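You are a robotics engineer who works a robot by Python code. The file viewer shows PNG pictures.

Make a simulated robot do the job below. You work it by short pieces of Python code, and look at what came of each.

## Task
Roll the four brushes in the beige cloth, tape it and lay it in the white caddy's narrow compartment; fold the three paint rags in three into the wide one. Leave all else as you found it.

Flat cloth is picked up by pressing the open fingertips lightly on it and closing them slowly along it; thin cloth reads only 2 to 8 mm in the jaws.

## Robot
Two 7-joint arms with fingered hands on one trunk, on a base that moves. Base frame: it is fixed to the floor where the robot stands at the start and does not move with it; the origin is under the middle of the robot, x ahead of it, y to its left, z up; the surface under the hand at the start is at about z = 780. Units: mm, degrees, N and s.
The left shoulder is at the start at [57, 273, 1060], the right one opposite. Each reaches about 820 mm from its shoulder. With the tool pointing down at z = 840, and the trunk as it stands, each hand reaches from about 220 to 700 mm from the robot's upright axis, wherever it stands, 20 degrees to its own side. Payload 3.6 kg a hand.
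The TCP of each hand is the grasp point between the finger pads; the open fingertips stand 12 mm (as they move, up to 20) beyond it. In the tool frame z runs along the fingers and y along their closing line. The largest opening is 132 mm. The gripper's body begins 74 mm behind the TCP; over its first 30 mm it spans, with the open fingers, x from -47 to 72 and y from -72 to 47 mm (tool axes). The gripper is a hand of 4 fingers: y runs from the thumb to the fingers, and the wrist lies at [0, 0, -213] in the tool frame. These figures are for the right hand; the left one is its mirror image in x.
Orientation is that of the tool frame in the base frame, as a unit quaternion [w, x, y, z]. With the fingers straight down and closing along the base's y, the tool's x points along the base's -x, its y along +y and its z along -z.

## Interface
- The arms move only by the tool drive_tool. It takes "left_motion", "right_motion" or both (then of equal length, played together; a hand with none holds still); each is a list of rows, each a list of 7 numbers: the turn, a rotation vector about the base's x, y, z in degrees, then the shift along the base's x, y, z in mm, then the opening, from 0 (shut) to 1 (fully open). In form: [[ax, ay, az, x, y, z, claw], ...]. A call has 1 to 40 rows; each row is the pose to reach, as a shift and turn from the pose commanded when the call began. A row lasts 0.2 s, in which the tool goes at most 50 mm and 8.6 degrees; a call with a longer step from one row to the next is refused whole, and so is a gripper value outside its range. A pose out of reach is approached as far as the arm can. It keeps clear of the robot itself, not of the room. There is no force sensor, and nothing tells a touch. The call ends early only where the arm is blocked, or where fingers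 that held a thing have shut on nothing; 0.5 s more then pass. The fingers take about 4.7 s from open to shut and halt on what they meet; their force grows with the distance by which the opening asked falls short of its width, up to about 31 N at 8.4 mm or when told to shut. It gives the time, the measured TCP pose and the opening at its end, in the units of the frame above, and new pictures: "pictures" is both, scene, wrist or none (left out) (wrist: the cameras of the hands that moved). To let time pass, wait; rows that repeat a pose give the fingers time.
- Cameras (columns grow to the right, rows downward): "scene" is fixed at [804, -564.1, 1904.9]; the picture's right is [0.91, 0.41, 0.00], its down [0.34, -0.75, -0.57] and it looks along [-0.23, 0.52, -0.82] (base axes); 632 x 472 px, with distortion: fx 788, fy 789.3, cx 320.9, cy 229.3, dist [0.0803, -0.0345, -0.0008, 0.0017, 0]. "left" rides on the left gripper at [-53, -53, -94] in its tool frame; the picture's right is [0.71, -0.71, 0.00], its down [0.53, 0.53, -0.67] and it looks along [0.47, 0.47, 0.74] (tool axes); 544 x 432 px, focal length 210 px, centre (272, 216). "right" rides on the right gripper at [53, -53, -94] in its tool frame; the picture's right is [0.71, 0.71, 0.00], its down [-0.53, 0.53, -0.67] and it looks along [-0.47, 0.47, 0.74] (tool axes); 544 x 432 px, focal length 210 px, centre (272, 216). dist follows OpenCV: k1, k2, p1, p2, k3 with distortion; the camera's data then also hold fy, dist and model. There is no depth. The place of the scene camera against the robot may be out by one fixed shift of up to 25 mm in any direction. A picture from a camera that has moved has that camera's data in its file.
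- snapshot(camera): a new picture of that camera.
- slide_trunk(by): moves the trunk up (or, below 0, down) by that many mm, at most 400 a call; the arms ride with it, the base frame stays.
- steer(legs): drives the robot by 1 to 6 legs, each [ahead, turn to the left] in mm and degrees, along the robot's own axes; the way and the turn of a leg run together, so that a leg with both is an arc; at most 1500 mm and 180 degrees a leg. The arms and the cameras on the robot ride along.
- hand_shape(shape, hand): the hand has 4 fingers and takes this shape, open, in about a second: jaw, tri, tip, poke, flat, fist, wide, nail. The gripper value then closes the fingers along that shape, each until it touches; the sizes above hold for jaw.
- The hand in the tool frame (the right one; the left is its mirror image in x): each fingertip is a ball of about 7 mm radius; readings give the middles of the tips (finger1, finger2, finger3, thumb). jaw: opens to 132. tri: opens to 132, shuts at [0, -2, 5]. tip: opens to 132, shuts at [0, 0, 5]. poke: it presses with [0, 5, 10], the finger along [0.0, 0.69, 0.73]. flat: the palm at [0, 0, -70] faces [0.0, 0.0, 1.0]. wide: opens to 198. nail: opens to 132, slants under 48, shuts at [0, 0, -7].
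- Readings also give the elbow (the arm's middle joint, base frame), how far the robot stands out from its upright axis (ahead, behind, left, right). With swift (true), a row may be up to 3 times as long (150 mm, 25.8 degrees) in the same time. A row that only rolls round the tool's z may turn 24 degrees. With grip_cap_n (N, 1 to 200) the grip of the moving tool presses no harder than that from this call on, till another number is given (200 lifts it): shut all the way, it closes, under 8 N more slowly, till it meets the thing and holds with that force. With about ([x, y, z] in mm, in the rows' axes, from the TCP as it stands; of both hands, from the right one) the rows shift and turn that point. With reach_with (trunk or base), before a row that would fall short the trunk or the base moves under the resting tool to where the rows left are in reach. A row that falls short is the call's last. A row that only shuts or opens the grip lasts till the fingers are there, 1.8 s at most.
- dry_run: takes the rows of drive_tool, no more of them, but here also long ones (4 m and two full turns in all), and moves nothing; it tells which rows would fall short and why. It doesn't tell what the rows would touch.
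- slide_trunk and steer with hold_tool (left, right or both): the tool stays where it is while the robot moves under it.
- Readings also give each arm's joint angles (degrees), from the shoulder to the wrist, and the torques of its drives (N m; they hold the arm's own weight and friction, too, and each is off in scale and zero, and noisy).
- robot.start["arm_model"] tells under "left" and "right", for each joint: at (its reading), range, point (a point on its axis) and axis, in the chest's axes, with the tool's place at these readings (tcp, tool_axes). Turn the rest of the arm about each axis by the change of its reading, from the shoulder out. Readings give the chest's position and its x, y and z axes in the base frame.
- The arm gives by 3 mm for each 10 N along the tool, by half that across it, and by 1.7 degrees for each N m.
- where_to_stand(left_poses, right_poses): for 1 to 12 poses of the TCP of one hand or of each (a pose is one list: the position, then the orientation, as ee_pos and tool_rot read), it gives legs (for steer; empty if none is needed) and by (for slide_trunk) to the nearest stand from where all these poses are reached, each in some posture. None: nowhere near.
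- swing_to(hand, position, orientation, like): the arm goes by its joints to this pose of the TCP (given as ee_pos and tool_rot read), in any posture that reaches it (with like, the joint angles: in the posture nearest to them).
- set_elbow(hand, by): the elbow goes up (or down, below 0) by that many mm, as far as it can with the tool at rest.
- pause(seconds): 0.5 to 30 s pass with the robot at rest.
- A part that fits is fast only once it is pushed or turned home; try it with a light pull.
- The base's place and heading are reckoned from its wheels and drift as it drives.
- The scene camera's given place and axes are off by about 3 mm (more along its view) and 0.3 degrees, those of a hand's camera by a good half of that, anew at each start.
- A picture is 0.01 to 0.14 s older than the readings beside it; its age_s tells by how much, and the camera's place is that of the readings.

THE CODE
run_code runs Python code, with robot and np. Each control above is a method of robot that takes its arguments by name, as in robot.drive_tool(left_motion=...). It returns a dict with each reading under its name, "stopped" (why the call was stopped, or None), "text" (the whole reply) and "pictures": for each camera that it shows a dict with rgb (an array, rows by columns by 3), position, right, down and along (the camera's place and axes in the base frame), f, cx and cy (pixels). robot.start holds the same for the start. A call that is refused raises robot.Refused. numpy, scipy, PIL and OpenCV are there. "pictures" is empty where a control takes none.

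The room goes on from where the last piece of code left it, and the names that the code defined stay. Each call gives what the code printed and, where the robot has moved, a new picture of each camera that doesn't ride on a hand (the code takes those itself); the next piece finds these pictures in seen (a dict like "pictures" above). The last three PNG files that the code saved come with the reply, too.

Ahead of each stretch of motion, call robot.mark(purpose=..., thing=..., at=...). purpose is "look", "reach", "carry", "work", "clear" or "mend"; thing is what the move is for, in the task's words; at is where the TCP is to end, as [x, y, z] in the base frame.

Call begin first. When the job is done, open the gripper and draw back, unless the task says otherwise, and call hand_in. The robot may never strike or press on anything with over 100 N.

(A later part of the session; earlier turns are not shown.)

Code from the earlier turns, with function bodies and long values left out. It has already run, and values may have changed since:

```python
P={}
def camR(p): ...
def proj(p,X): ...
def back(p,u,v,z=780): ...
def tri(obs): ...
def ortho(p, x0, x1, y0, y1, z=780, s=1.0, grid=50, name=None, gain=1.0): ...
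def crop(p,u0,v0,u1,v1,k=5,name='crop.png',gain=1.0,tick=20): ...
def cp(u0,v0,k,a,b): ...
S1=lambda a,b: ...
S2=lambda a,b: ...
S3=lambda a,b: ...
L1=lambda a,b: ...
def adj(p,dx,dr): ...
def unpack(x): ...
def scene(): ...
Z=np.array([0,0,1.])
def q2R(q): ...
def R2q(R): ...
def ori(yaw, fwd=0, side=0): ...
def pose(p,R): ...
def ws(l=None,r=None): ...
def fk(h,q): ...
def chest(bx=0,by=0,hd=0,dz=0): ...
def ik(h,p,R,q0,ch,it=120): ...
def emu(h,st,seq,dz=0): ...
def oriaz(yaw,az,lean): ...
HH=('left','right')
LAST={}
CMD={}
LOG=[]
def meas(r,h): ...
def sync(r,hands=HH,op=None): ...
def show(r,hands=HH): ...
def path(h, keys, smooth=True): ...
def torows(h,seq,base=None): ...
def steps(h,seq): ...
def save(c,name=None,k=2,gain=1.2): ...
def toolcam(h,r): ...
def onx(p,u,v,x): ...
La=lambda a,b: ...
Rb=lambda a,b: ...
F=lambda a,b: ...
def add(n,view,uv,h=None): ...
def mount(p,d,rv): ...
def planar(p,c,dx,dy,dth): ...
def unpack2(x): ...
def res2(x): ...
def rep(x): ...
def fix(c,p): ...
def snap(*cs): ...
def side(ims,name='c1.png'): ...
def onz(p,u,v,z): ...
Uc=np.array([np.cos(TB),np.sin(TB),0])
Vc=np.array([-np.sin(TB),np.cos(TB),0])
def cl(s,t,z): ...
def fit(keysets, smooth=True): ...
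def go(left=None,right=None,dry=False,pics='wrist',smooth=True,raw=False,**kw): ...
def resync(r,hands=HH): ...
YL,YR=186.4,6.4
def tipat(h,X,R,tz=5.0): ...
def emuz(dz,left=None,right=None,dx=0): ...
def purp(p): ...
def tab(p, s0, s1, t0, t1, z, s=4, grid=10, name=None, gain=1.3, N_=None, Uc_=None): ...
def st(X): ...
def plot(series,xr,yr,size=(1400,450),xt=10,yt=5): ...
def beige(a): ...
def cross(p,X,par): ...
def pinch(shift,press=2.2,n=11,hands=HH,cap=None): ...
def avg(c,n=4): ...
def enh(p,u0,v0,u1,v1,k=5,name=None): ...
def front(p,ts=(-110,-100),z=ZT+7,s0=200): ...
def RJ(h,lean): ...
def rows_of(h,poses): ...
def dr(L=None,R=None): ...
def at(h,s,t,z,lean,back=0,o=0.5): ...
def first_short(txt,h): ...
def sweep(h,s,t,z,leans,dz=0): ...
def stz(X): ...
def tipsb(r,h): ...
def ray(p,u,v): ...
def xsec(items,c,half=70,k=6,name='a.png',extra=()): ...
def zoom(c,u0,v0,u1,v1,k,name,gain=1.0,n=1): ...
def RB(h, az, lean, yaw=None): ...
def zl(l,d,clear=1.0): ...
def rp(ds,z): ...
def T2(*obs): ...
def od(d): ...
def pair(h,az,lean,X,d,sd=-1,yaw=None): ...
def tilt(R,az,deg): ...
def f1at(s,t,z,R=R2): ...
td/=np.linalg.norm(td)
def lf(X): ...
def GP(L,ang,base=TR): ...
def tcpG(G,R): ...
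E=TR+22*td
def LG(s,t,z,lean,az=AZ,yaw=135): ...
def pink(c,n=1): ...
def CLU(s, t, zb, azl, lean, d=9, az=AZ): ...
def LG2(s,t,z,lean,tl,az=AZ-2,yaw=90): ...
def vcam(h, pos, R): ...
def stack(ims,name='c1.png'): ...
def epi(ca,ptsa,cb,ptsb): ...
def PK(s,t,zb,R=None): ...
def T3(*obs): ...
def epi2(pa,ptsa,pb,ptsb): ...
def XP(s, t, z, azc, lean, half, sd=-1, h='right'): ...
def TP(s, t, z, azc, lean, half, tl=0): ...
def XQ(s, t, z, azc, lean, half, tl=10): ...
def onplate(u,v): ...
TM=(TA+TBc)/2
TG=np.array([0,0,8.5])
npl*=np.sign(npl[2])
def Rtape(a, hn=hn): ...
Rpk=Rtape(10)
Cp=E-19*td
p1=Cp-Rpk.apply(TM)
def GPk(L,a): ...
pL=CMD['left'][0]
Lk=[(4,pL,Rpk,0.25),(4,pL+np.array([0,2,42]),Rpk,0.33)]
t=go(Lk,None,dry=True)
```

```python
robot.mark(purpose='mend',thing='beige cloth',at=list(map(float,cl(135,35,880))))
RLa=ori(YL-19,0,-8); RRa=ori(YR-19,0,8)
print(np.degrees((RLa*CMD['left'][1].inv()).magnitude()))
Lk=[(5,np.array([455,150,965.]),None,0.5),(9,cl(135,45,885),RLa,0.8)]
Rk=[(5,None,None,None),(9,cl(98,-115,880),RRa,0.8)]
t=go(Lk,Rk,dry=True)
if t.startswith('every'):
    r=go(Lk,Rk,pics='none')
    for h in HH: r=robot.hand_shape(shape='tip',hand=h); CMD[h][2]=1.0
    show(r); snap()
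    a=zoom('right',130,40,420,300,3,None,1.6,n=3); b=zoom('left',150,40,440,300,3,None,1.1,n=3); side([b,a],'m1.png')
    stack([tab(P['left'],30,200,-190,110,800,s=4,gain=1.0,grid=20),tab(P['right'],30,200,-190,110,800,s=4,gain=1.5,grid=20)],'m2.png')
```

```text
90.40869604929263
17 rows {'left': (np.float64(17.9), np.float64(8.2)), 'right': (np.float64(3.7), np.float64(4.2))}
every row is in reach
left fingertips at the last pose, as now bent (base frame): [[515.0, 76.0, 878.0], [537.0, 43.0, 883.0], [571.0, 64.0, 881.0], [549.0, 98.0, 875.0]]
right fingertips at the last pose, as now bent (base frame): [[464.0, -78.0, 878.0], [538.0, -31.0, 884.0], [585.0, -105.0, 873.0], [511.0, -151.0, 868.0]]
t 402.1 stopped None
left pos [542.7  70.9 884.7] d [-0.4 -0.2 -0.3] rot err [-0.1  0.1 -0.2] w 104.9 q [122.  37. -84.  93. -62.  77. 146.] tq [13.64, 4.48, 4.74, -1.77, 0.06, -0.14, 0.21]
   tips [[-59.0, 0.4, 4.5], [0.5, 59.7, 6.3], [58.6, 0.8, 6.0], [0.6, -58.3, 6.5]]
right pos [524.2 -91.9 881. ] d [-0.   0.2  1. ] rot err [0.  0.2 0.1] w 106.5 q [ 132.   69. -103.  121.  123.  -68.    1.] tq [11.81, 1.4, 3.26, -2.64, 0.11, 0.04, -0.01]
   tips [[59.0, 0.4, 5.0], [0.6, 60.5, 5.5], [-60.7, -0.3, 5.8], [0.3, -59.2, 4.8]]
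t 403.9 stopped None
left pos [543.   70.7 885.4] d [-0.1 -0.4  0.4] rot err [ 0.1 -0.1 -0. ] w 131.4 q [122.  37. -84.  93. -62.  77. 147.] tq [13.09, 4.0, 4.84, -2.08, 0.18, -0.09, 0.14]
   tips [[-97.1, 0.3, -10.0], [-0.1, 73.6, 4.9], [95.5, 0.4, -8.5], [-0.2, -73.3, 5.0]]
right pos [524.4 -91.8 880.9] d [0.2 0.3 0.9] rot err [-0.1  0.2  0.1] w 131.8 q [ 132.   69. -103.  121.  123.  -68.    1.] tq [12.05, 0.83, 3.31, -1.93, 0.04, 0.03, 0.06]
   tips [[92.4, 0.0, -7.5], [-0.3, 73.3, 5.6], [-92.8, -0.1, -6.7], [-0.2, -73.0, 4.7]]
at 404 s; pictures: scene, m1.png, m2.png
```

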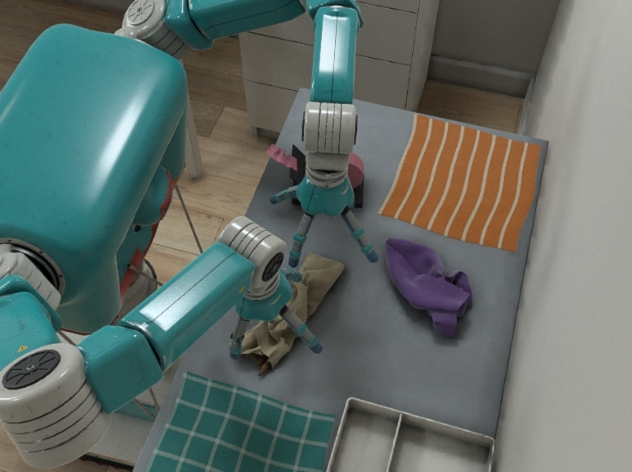

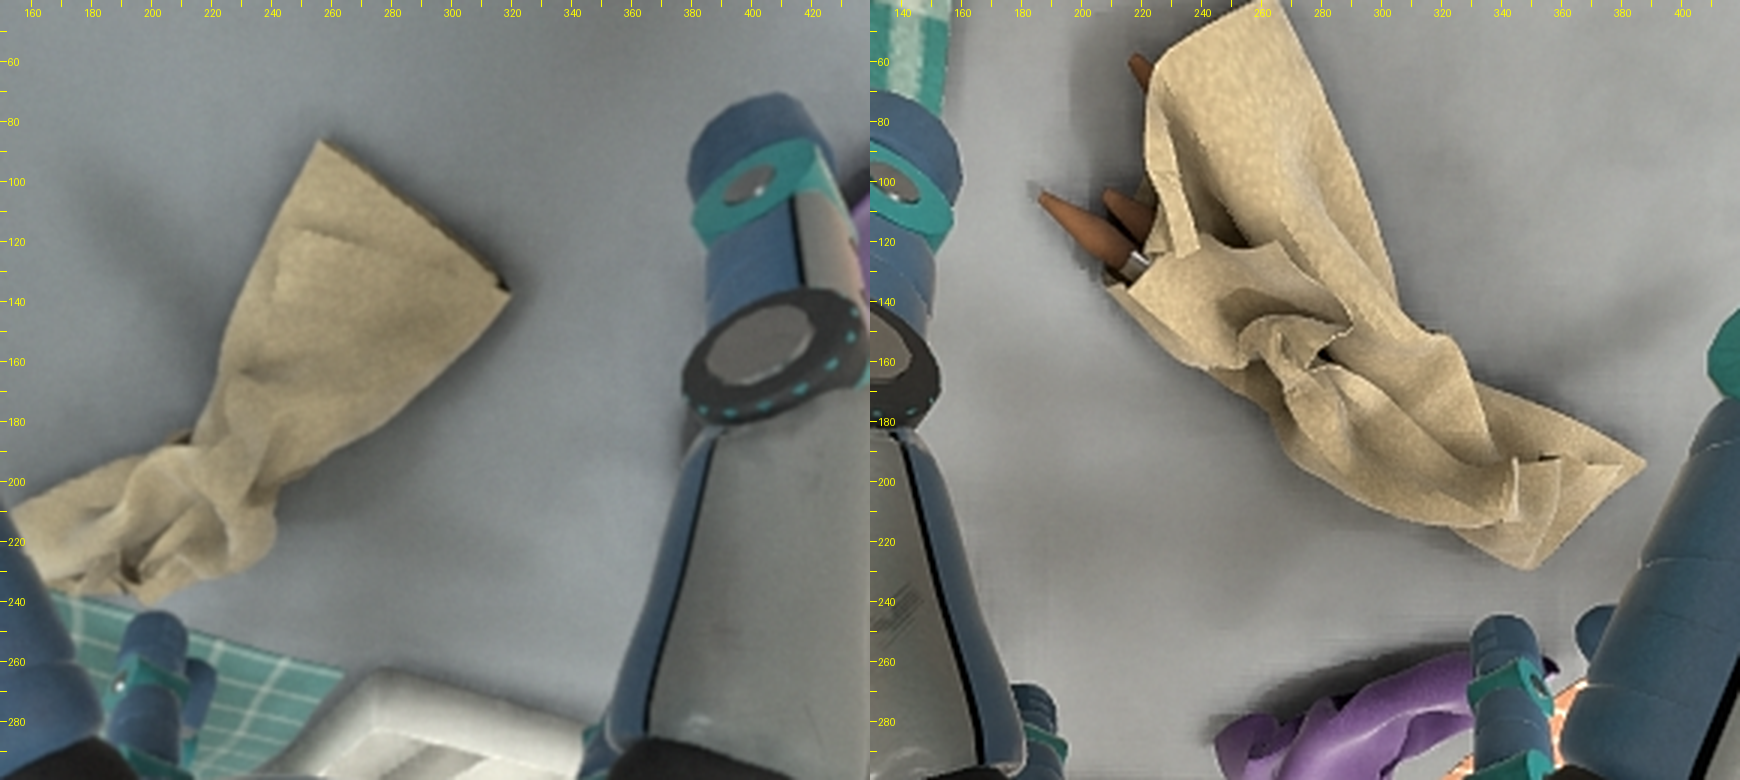

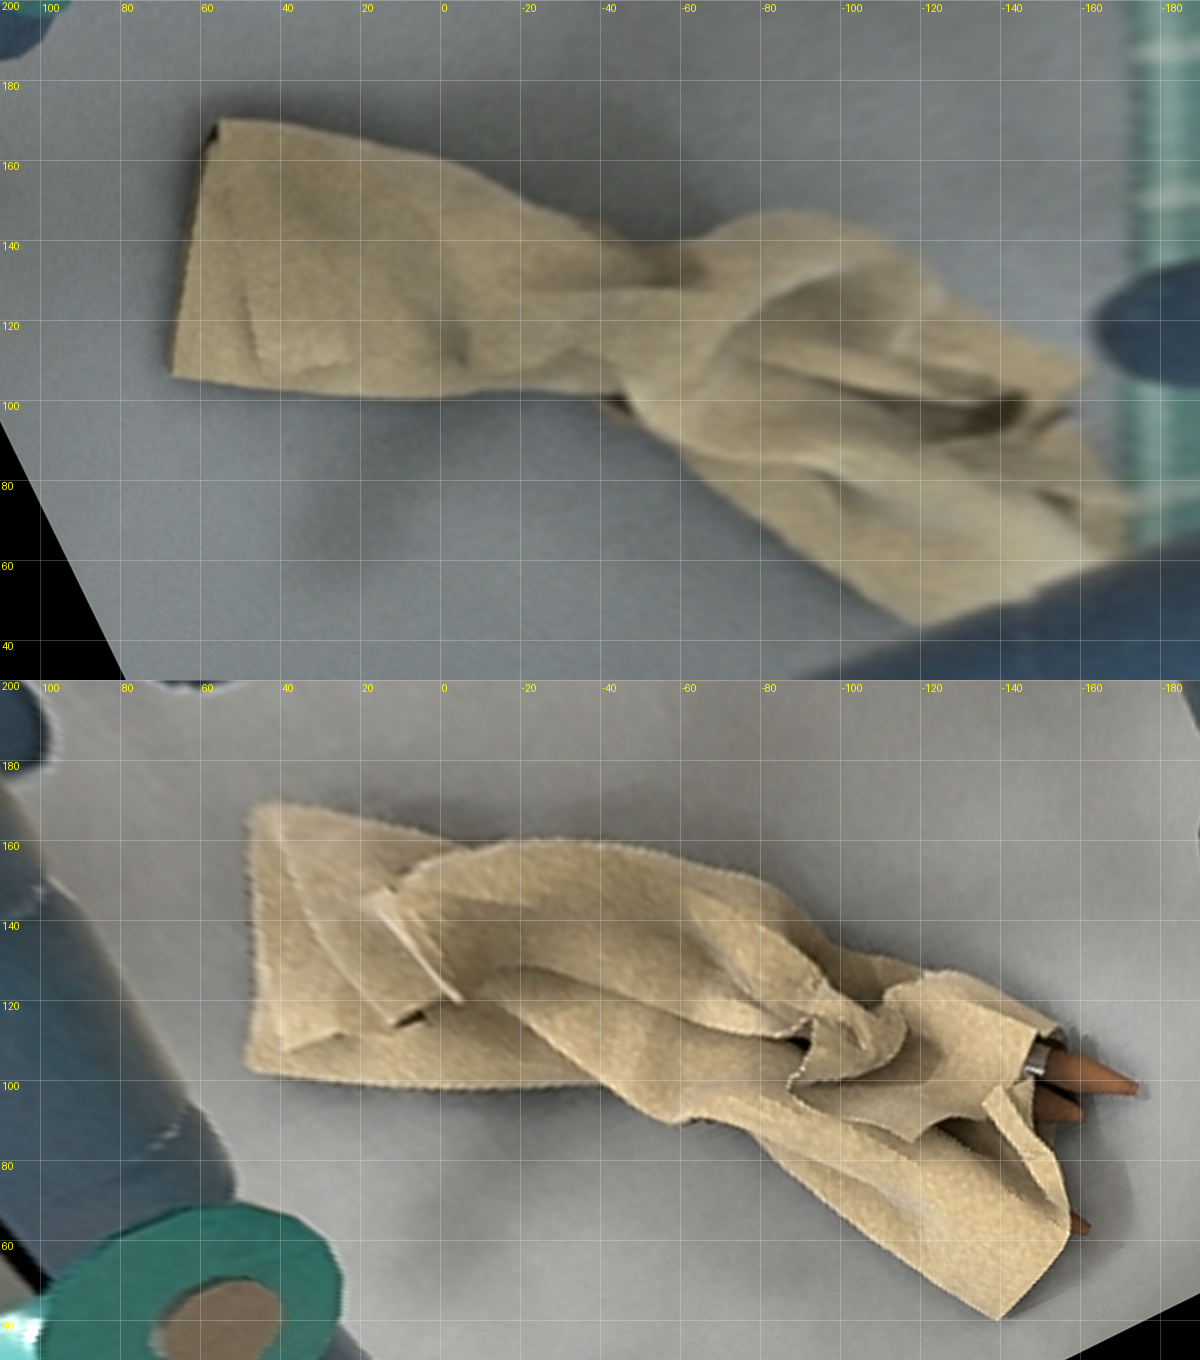

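```python
idx=[i for i,r_ in enumerate(LOG) if abs(r_['t']-388.4)<0.05][0]
pp_,RR_p=meas(LOG[idx],'right')
def vcam2(h,pos,R,now=None):
    p=P[h]; t,R0=meas(LAST,h); M=R*R0.inv(); q=dict(p)
    q['position']=pos+M.apply(np.asarray(p['position'])-t)
    for k in('right','down','along'): q[k]=M.apply(p[k])
    return q
Q=vcam2('right',pp_,RR_p)
for nm,a,b in [('corner R',(291,117),(265,120)),('hem bend',(283,160),(290,149)),('bunch tip',(241,137),(252,149)),('hem 2',(262,162),(278,159)),('inner corner',(261,97),(239,123)),('apex',(286,234),(344,193)),('pleat2',(292,241),(359,193)),('tuft1',(223,28),(186,105)),('tuft2',(244,51),(209,104)),('tuft3',(292,27),(217,59)),('rootR',(217,73),(207,132)),('nearR',(335,59),(262,37)),('nearL',(303,257),(388,194))]:
    print(nm,end=' '); T3((Q,*a),(P['right'],*b))
zoom('right',195,95,395,240,8,'m1.png',1.7,n=4)
zoom('left',150,80,330,245,7,'m2.png',1.15,n=5)
```

```text
corner R [  78.3 -122.4  822.2] [1.1 1.1]
hem bend [ 91.7 -94.3 818.6] [0.8 0.8]
bunch tip [ 123.  -108.8  777.8] [3.6 3.6]
hem 2 [108.4 -93.7 808. ] [1.9 1.9]
inner corner [  94.2 -134.8  802.9] [1.2 1.2]
apex [109.6 -24.8 823.9] [1.5 1.5]
pleat2 [110.2   2.9 810.3] [0.9 0.9]
tuft1 [ 106.1 -174.7  778.5] [1.3 1.3]
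tuft2 [  98.3 -159.   777.5] [0.6 0.6]
tuft3 [  64.9 -161.   787.6] [1. 1.]
rootR [ 121.4 -154.4  778.5] [1.1 1.1]
nearR [  41.2 -136.8  783.9] [1.6 1.6]
nearL [110.5  68.9 784.1] [1.2 1.2]
at 404 s; pictures: m1.png, m2.png
```

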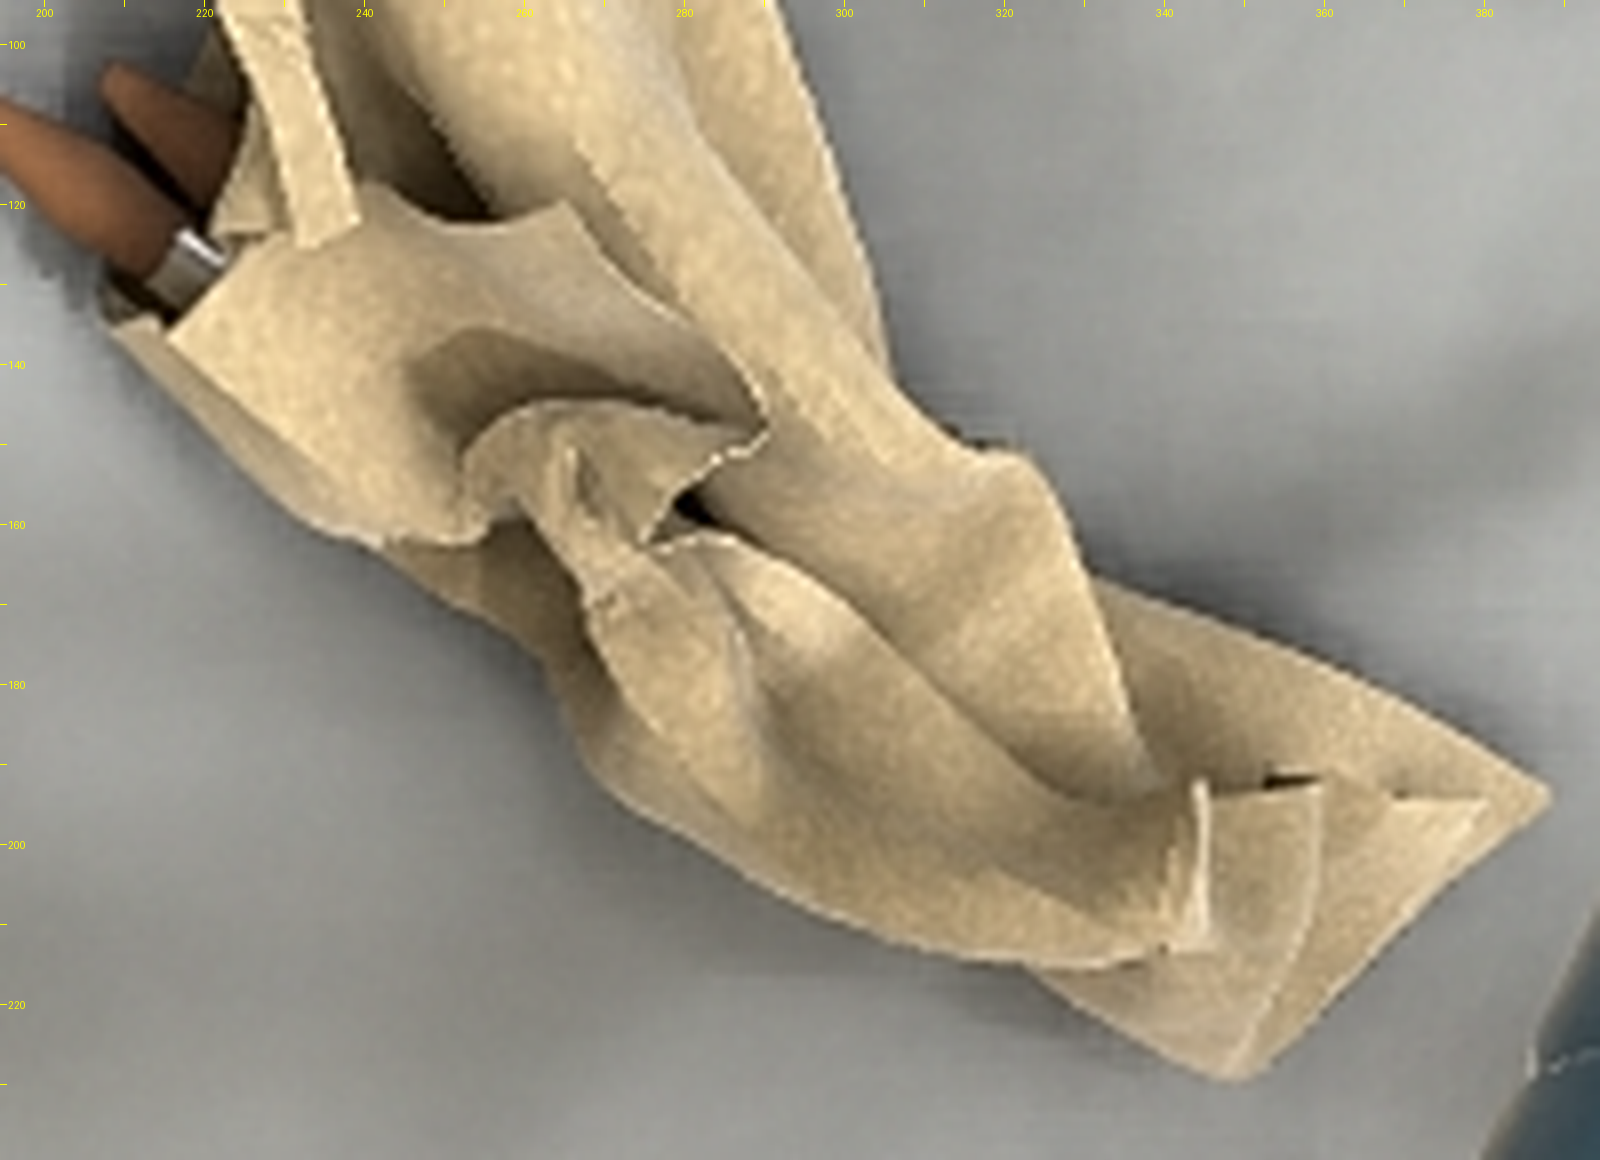

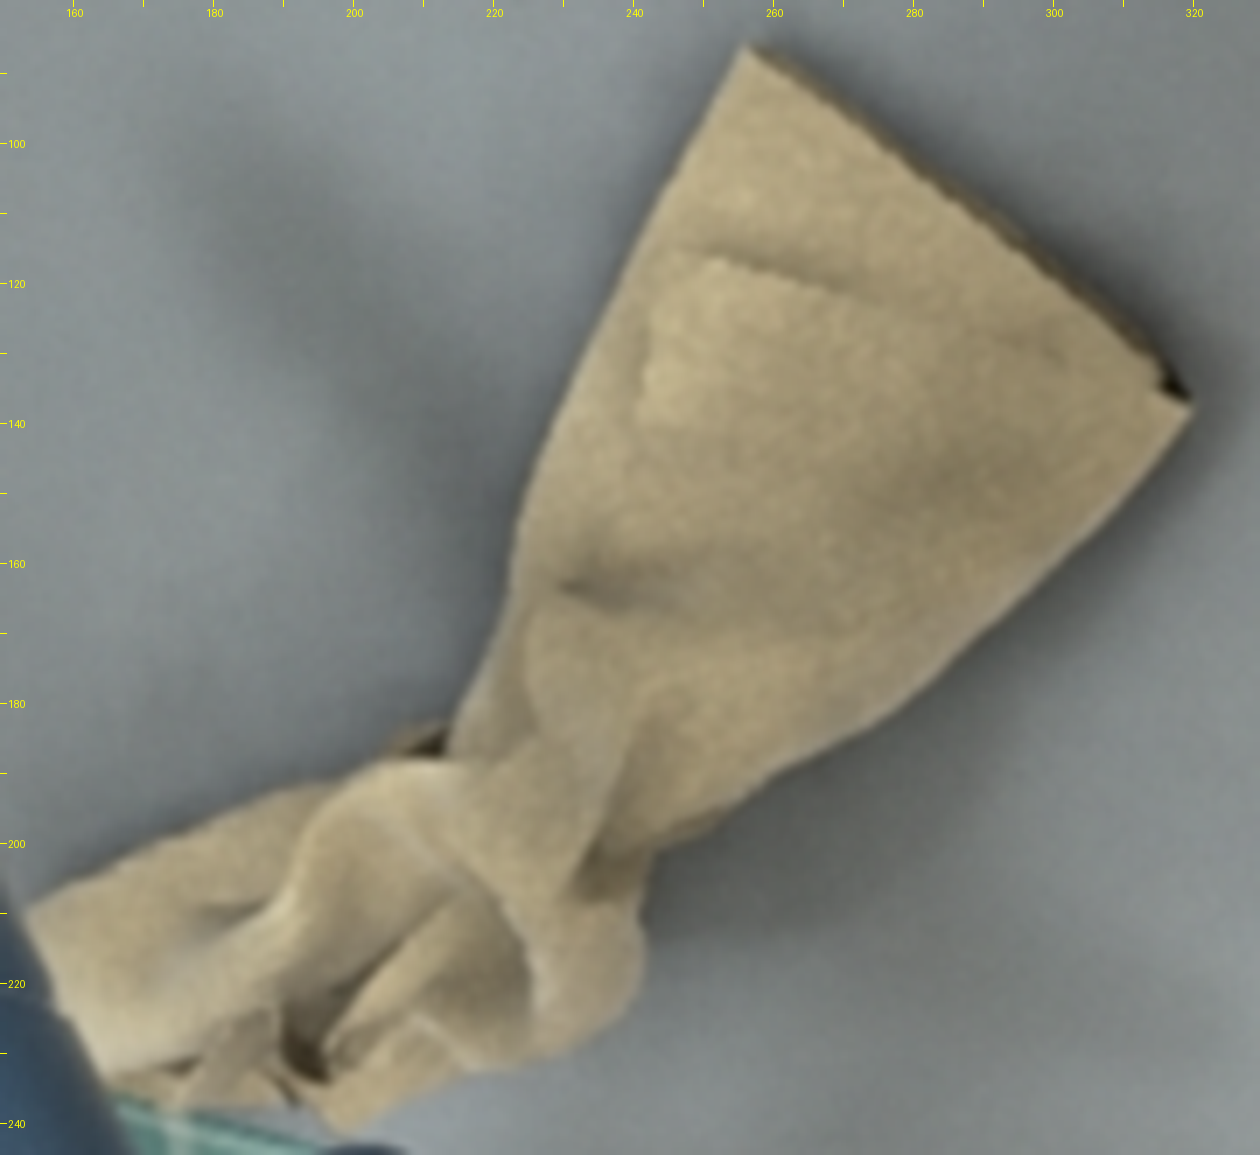

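```python
def TL(s,t,z,yawc,half,side_=0,fwd=0):
    R=ori(YL+yawc,fwd,side_); return (cl(s,t,z)-R.apply([0,0,5]),R,max((2*half-14)/132,0.0))
kR=TP(85,-116,842,-24,3,17,15); kL=TL(118,8,836,5,21,-6)
print([stz(kR[0]+kR[1].apply(x)).round() for x in ([94,0,-7],[-94,0,-7])],[stz(kL[0]+kL[1].apply(x)).round() for x in ([94,0,-7],[-94,0,-7])])
Rk=[(8,cl(88,-120,872),TP(0,0,0,0,2,20,12)[1],0.35),(6,*kR)]
Lk=[(8,cl(122,22,868),kL[1],0.4),(6,*kL)]
t=go(Lk,Rk,dry=True)
if t.startswith('every'):
    Pe=dict(P)
    r=go(Lk,Rk,pics='none'); snap()
    a=zoom('right',190,100,370,260,6,None,1.7,n=3); b=zoom('left',190,90,370,250,5,None,1.15,n=3); side([b,a],'m1.png')
```

```text
[array([120., -36., 878.]), array([  46., -202.,  829.])] [array([212.,  17., 847.]), array([ 24.,   1., 849.])]
16 rows {'left': (np.float64(5.0), np.float64(2.7)), 'right': (np.float64(4.8), np.float64(7.9))}
every row is in reach
left fingertips at the last pose, as now bent (base frame): [[435.0, 15.0, 851.0], [545.0, -39.0, 843.0], [623.0, 52.0, 848.0], [516.0, 103.0, 828.0]]
right fingertips at the last pose, as now bent (base frame): [[537.0, -12.0, 878.0], [581.0, -117.0, 846.0], [483.0, -183.0, 830.0], [442.0, -72.0, 839.0]]
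t 407.8 stopped None
left pos [531.9  35.6 839.1] d [ 1.6  2.7 -1.9] rot err [0.1 0.2 0.5] w 25.4 q [128.  29. -96.  92. -58.  67. 173.] tq [14.75, 2.74, 7.78, -1.55, 0.93, -1.17, -0.1]
   tips [[-93.9, 0.3, -6.5], [0.6, 17.9, 4.4], [94.9, 0.0, -8.8], [-0.5, -20.5, 4.3]]
right pos [509.6 -96.6 848.2] d [-1.2 -0.9  1.4] rot err [0.5 0.  0.3] w 19.5 q [ 147.   70. -124.  135.  113.  -46.  103.] tq [10.82, -1.39, 2.79, -3.17, -0.24, 0.9, 0.2]
   tips [[89.4, -0.2, -3.9], [-0.5, 8.7, 2.6], [-95.8, -0.7, -8.1], [-0.1, -12.7, 2.9]]
at 408 s; pictures: scene, m1.png
```

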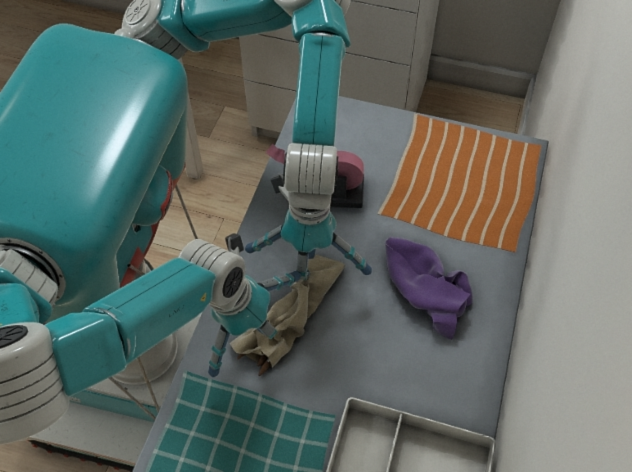

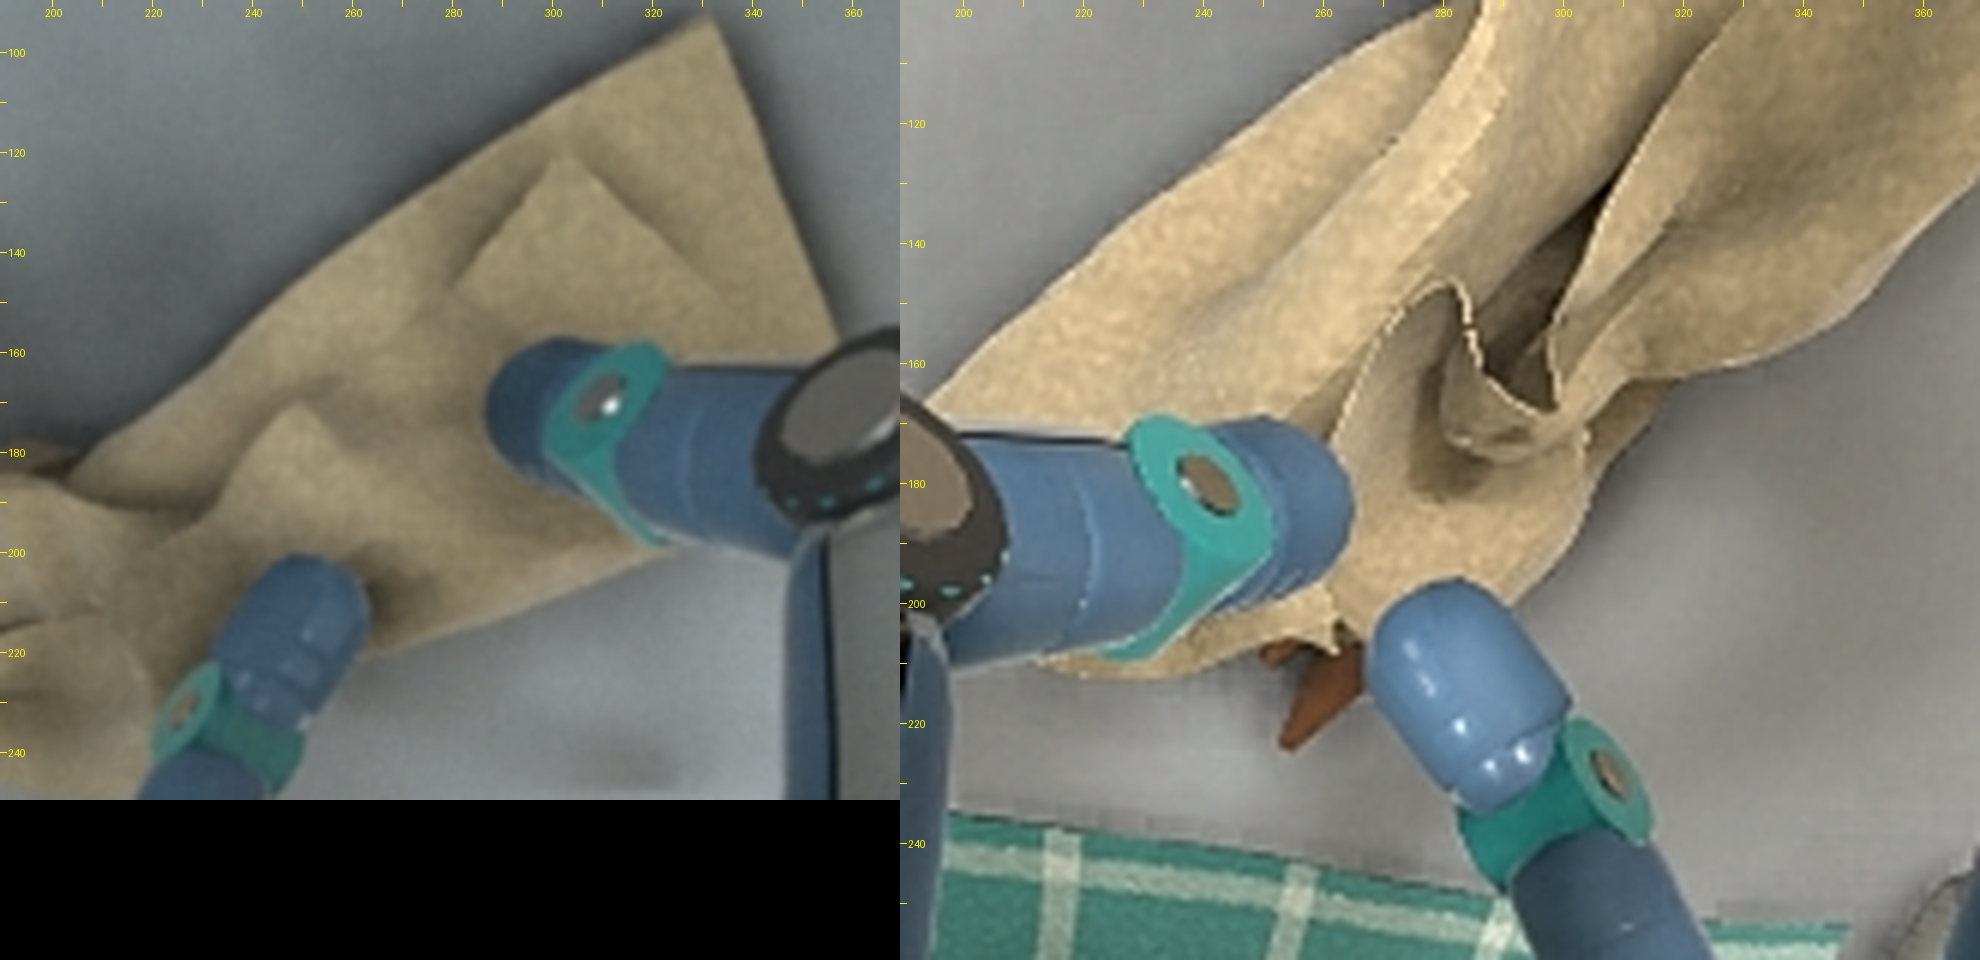

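```python
kR=TP(85,-118,842,0,3,19,15); kL=TL(116,12,836,5,21,-6)
r=go([(4,*kL)],[(4,*kR)],pics='none'); Pf=dict(P); snap()
print([np.round(x,1) for x in tipsb(r,'right')],[np.round(x,1) for x in tipsb(r,'left')])
a=zoom('right',190,100,370,260,6,None,1.7,n=3); b=zoom('left',190,90,370,250,5,None,1.15,n=3); side([b,a],'m1.png')
```

```text
t 409.1 stopped None
left pos [528.1  36.7 841.3] d [0.2 0.  0.3] rot err [ 0.  -0.1 -0.1] w 28.5 q [128.  30. -96.  94. -58.  67. 173.] tq [12.77, 5.12, 4.6, -2.91, 0.19, 0.04, 0.16]
   tips [[-93.4, -0.6, -7.7], [-0.8, 21.3, 4.7], [95.1, 0.3, -9.7], [-0.5, -20.5, 4.3]]
right pos [511.5 -97.2 848. ] d [-0.   0.6  1.2] rot err [0.2 0.1 0.2] w 25.4 q [ 139.   73. -117.  131.  119.  -51.   72.] tq [10.76, 0.07, 2.76, -1.57, -0.03, 0.22, 0.15]
   tips [[94.6, 0.1, -8.7], [-0.5, 17.8, 5.2], [-96.4, 0.1, -9.4], [-0.6, -18.3, 4.8]]
[array([ 84.1, -29.7, 881.2]), array([ 102.8, -118. ,  843.7]), array([  84.8, -214.2,  831.8]), array([  66.8, -117.8,  842.3])] [array([ 23.1,   6. , 849.5]), array([117.2,  -9.1, 838.8]), array([211. ,  21.3, 850.4]), array([114. ,  32.3, 834.9])]
at 409 s; pictures: scene, m1.png
```

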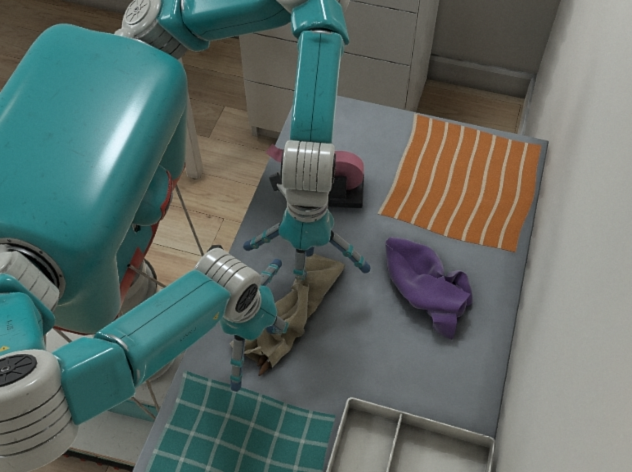

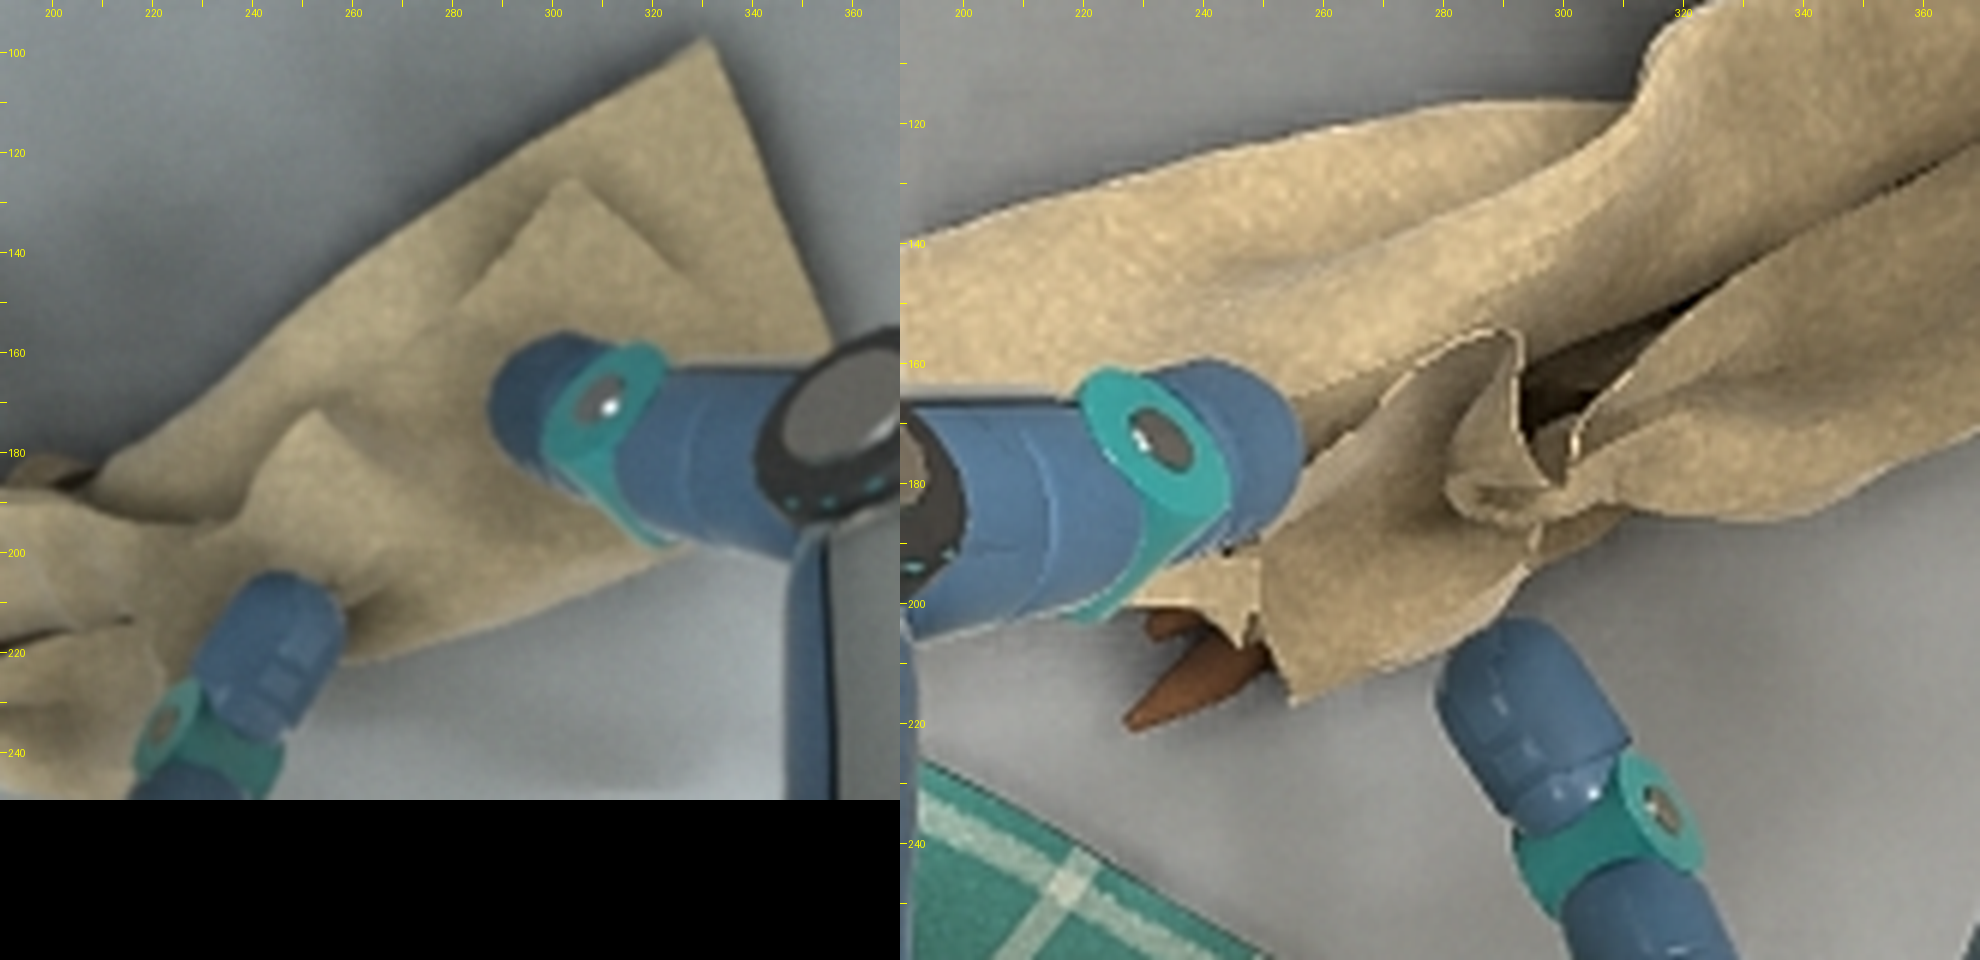

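```python
T3((Pe['right'],290,149),(Pf['right'],281,146.5),(P['right'],290,154.5))
T3((Pe['right'],275,162),(Pf['right'],299,168),(P['right'],300,181))
T3((Pe['right'],186,105),(Pf['right'],254,224),(P['right'],227.5,220))
T3((Pe['right'],207,132),(P['right'],255,217))
print('corner ray'); 
for z in (805,810,815,820): X=back(Pe['right'],265,120,z); print(z,stz(X).round(1),proj(P['right'],X).round(1))
epi2(Pe['right'],[(270,127),(276,132),(283,137)],P['right'],[(257,177),(270,167),(280,158),(290,154.5)])
print('left'); T3((Pe['right'],380,194),(P['left'],303.5,125)); T3((Pe['right'],359,193),(P['left'],253,171)); T3((Pe['right'],388,194),(P['left'],331,96.5))
```

```text
[ 89.5 -95.  816.9] [2.4 1.2 1.2]
[ 103.1 -103.1  824. ] [0.3 0.7 0.4]
[ 101.  -175.4  785.7] [2.2 1.4 0.8]
[ 115.3 -155.8  791.5] [0.1 0.1]
corner ray
805 [  83.2 -119.1  805. ] [257.8 170.4]
810 [  81.7 -120.3  810. ] [256.2 173.1]
815 [  80.2 -121.6  815. ] [254.5 175.9]
820 [  78.7 -122.9  820. ] [252.6 178.9]
(270, 127) [263. 172.] [  83.3 -116.1  814.8] [0.1 0.1]
(276, 132) [272. 166.] [  86.  -109.3  811.6] [0. 0.]
(283, 137) [281. 158.] [  88.3 -101.3  808.8] [0. 0.]
left
[107.7  42.4 795.9] [0.7 0.7]
[108.1   1.3 810.2] [1.5 1.5]
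[107.3  63.  787. ] [1.1 1.1]
at 409 s; pictures: none, as the robot has not moved
```

```python
kR=TP(85,-119,811,0,3,15.5,13); kL=TL(116,6,807.5,5,19,-7)
r=go([(6,*kL)],[(6,*kR)],pics='none')
print([np.round(x,1) for x in tipsb(r,'right')],[np.round(x,1) for x in tipsb(r,'left')])
snap()
a=zoom('right',200,120,350,260,6,None,1.7,n=3); b=zoom('left',190,110,350,250,6,None,1.15,n=3); side([b,a],'m1.png')
```

```text
t 410.8 stopped None
left pos [528.5  30.7 812.5] d [-0.  -0.1  0. ] rot err [ 0.1 -0.3 -0.1] w 24.6 q [ 128.   28. -100.   94.  -58.   61.  173.] tq [12.64, 4.91, 4.35, -2.39, 0.05, -0.14, 0.23]
   tips [[-93.4, -0.6, -7.7], [-0.9, 18.9, 4.8], [95.1, 0.3, -9.7], [0.1, -18.8, 4.3]]
right pos [511.9 -98.8 816.6] d [ 0.3 -0.2  0.7] rot err [0.2 0.1 0.2] w 15.2 q [ 138.   70. -120.  132.  114.  -47.   75.] tq [11.6, 0.45, 2.74, -1.61, 0.1, 0.08, -0.04]
   tips [[94.6, 0.1, -8.7], [-0.1, 10.0, 4.7], [-95.4, -0.2, -8.4], [0.0, -13.4, 3.8]]
[array([ 84.5, -30.2, 846.6]), array([  95.2, -119.4,  812.5]), array([  84.6, -215.1,  803. ]), array([  71.8, -119.3,  812.2])] [array([ 22.8,   0.1, 820.4]), array([116.7, -12.8, 810. ]), array([210.7,  15.4, 821.8]), array([114.5,  24.6, 806. ])]
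at 411 s; pictures: scene, m1.png
```

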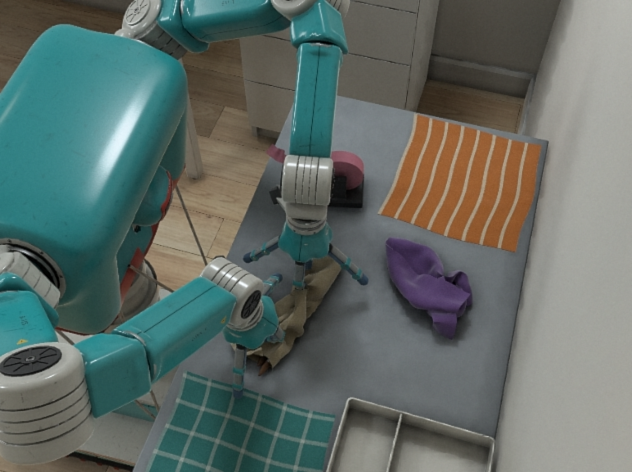

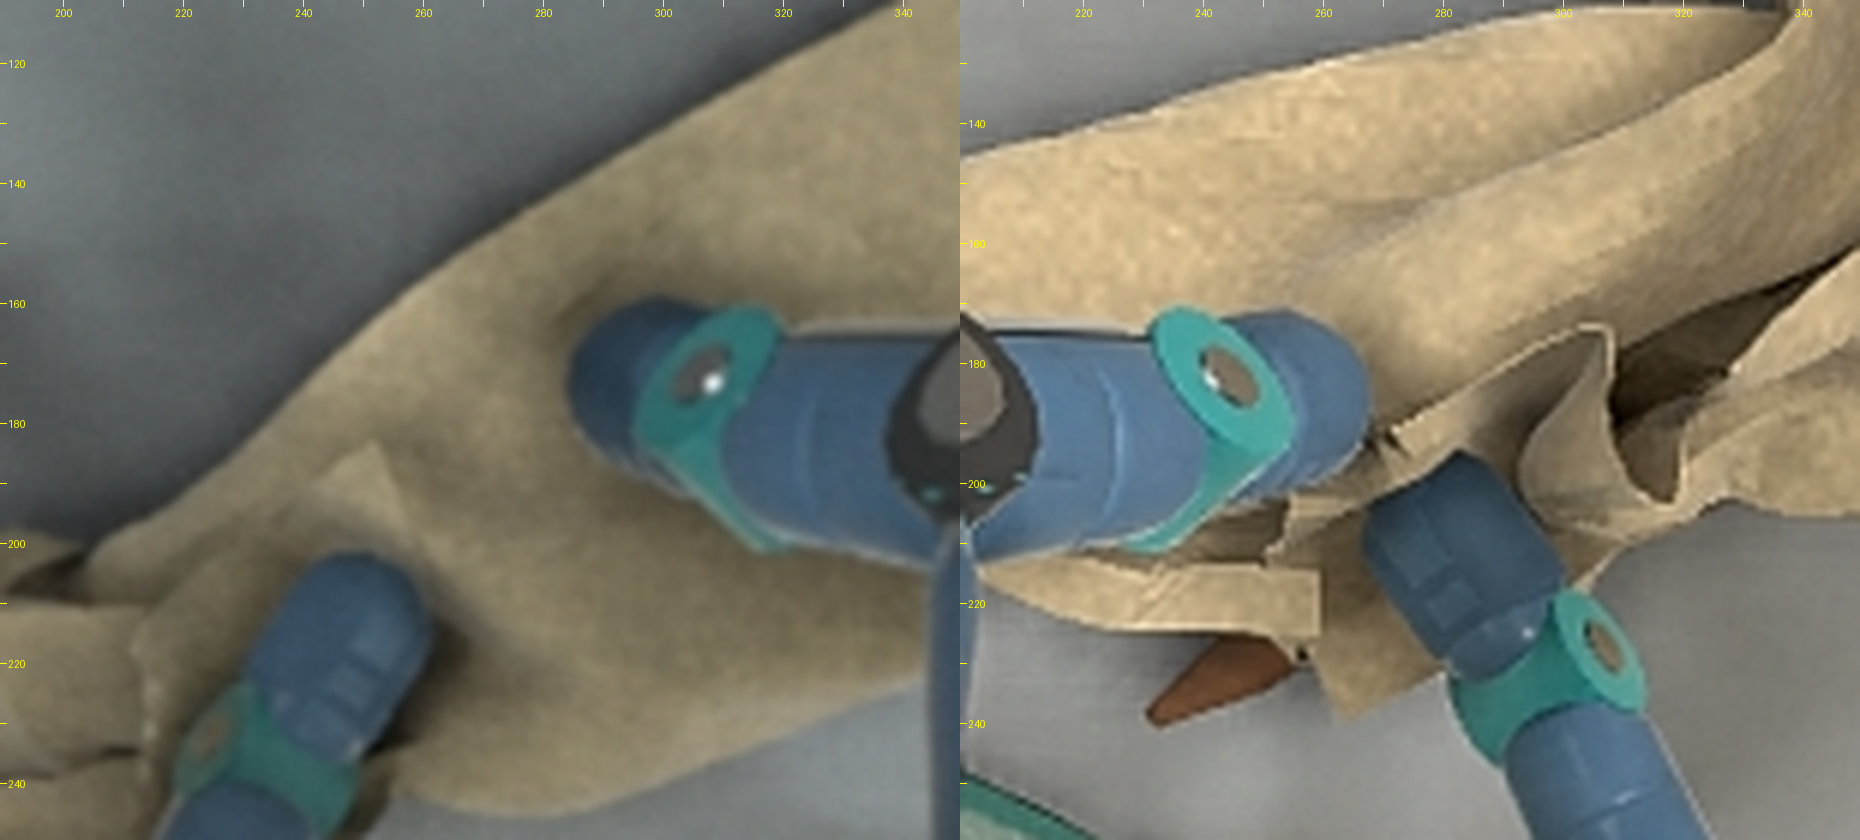

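```python
pR,RR1,_=CMD['right']; pL,RL1,_=CMD['left']
SR_=[(pR+Uc*3+Vc*1.5-Z*0.5,RR1,0.13)]+[(pR+Uc*(3+5*min(1,(i+1)/3))+Vc*2-Z*1.5,RR1,0.0) for i in range(7)]
SL_=[(pL-Z*3-Vc*1,RL1,CMD['left'][2])]+[(pL-Z*3.5-Vc*1,RL1,0.0) for i in range(7)]
r=go(SL_,SR_,raw=True,pics='none',grip_cap_n=15)
if r['stopped']: resync(r)
snap()
a=zoom('right',200,120,350,260,6,None,1.7,n=3); b=zoom('left',190,110,350,250,6,None,1.15,n=3); side([b,a],'m1.png')
```

```text
t 413.2 stopped None
left pos [529.1  30.1 808.9] d [ 0.5  0.3 -0.1] rot err [ 0.1 -0.3 -0.1] w 0.0 q [ 128.   28. -100.   94.  -58.   60.  173.] tq [13.32, 5.08, 4.24, -2.56, 0.14, -0.05, 0.19]
   tips [[-88.1, 0.8, -3.4], [-0.1, 2.6, 7.9], [90.7, 0.3, -4.2], [0.4, -4.8, 5.8]]
right pos [519.7 -95.6 815. ] d [0.4 0.1 0.6] rot err [0.2 0.1 0.2] w 9.0 q [ 136.   69. -120.  130.  115.  -47.   74.] tq [11.96, 0.11, 2.92, -1.36, 0.03, 0.15, 0.07]
   tips [[82.0, 0.3, 1.4], [0.0, 5.0, 1.1], [-75.7, 0.4, 3.6], [-0.1, -6.6, 2.5]]
at 414 s; pictures: scene, m1.png
```

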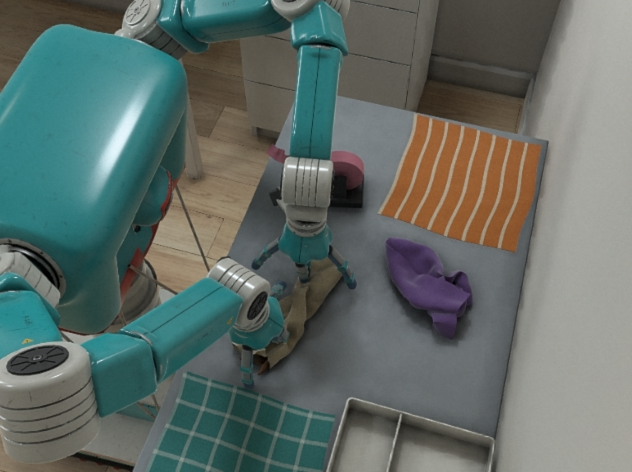

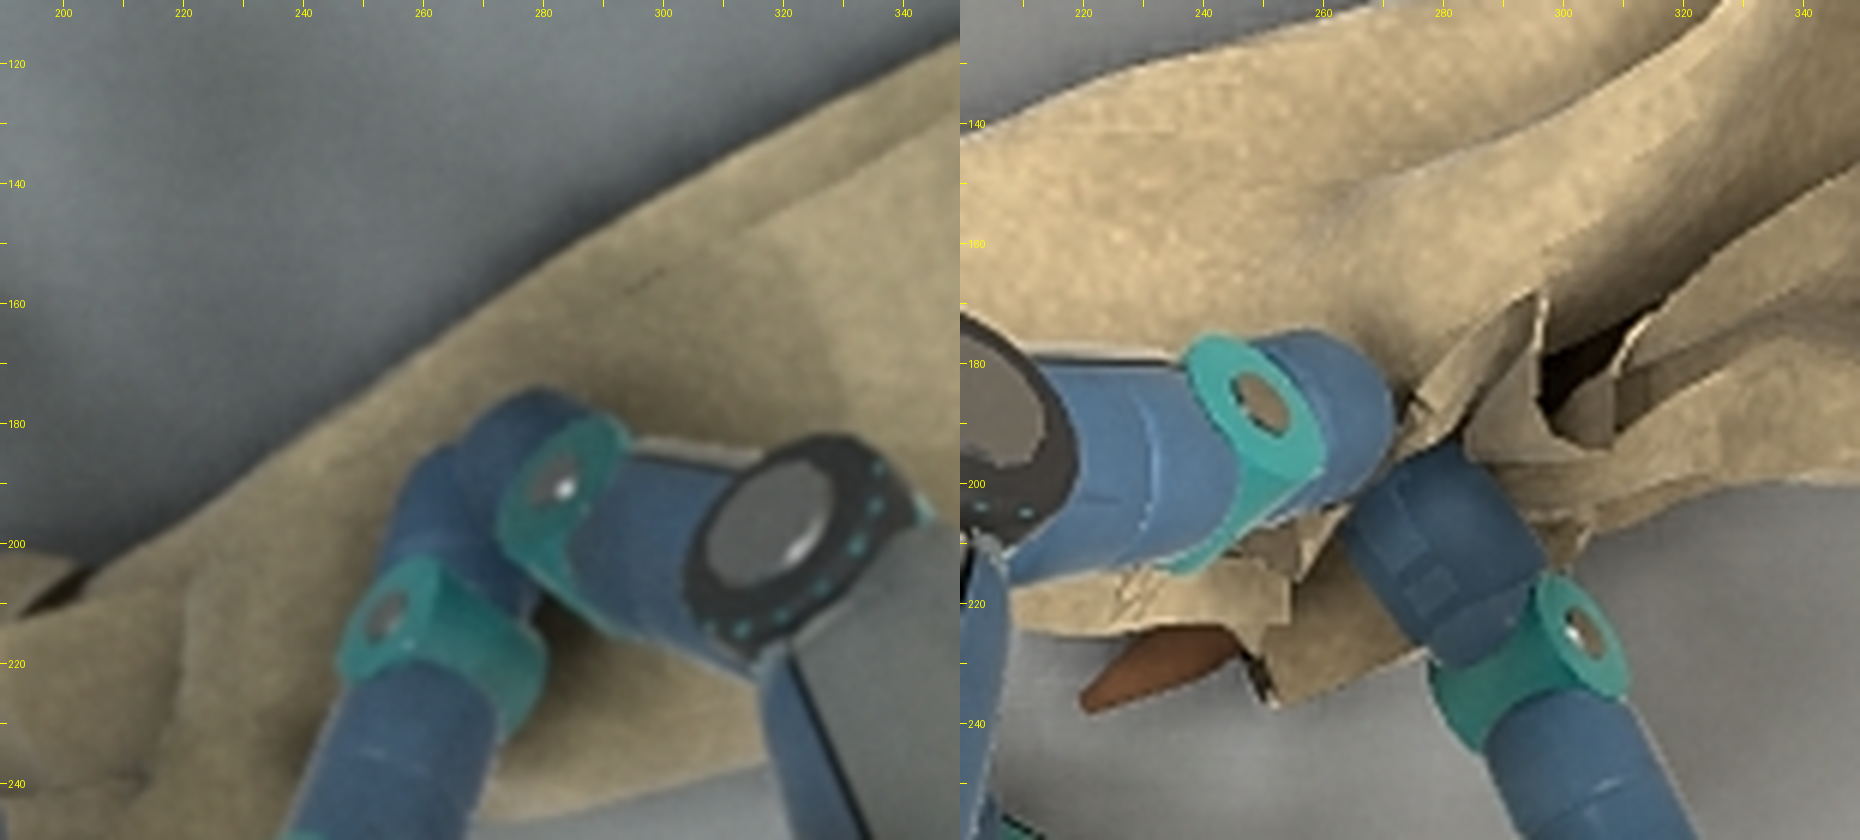

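```python
pR,RR1,_=CMD['right']; pL,RL1,_=CMD['left']
r=go([(6,pL+Z*28+Vc*4,RL1,0.3)],[(3,pR+Z*16,RR1,0.0),(3,pR+Z*36-Vc*8+Uc*6,RR1,0.0)],pics='none')
if r['stopped']: resync(r)
snap()
a=zoom('right',170,80,400,290,4,None,1.7,n=3); b=zoom('left',160,70,380,280,4,None,1.15,n=3); side([b,a],'m1.png')
```

```text
t 415.8 stopped None
left pos [528.2  33.4 837.1] d [ 0.  -0.4  0.1] rot err [ 0.1 -0.3 -0.1] w 39.8 q [130.  30. -98.  94. -56.  64. 172.] tq [12.52, 4.43, 4.12, -3.09, 0.14, -0.1, 0.15]
   tips [[-96.5, -0.8, -10.3], [-0.4, 25.6, 5.0], [96.0, -0.3, -8.9], [-0.2, -25.5, 5.4]]
right pos [ 526.3 -102.8  851. ] d [0.1 0.2 0.6] rot err [0.2 0.1 0.2] w 9.0 q [ 139.   72. -117.  128.  120.  -54.   69.] tq [10.62, -1.28, 3.02, -1.93, 0.01, 0.17, 0.06]
   tips [[82.9, 0.0, 0.8], [0.0, 5.0, 1.1], [-75.7, 0.4, 3.6], [-0.1, -6.6, 2.5]]
at 417 s; pictures: scene, m1.png
```

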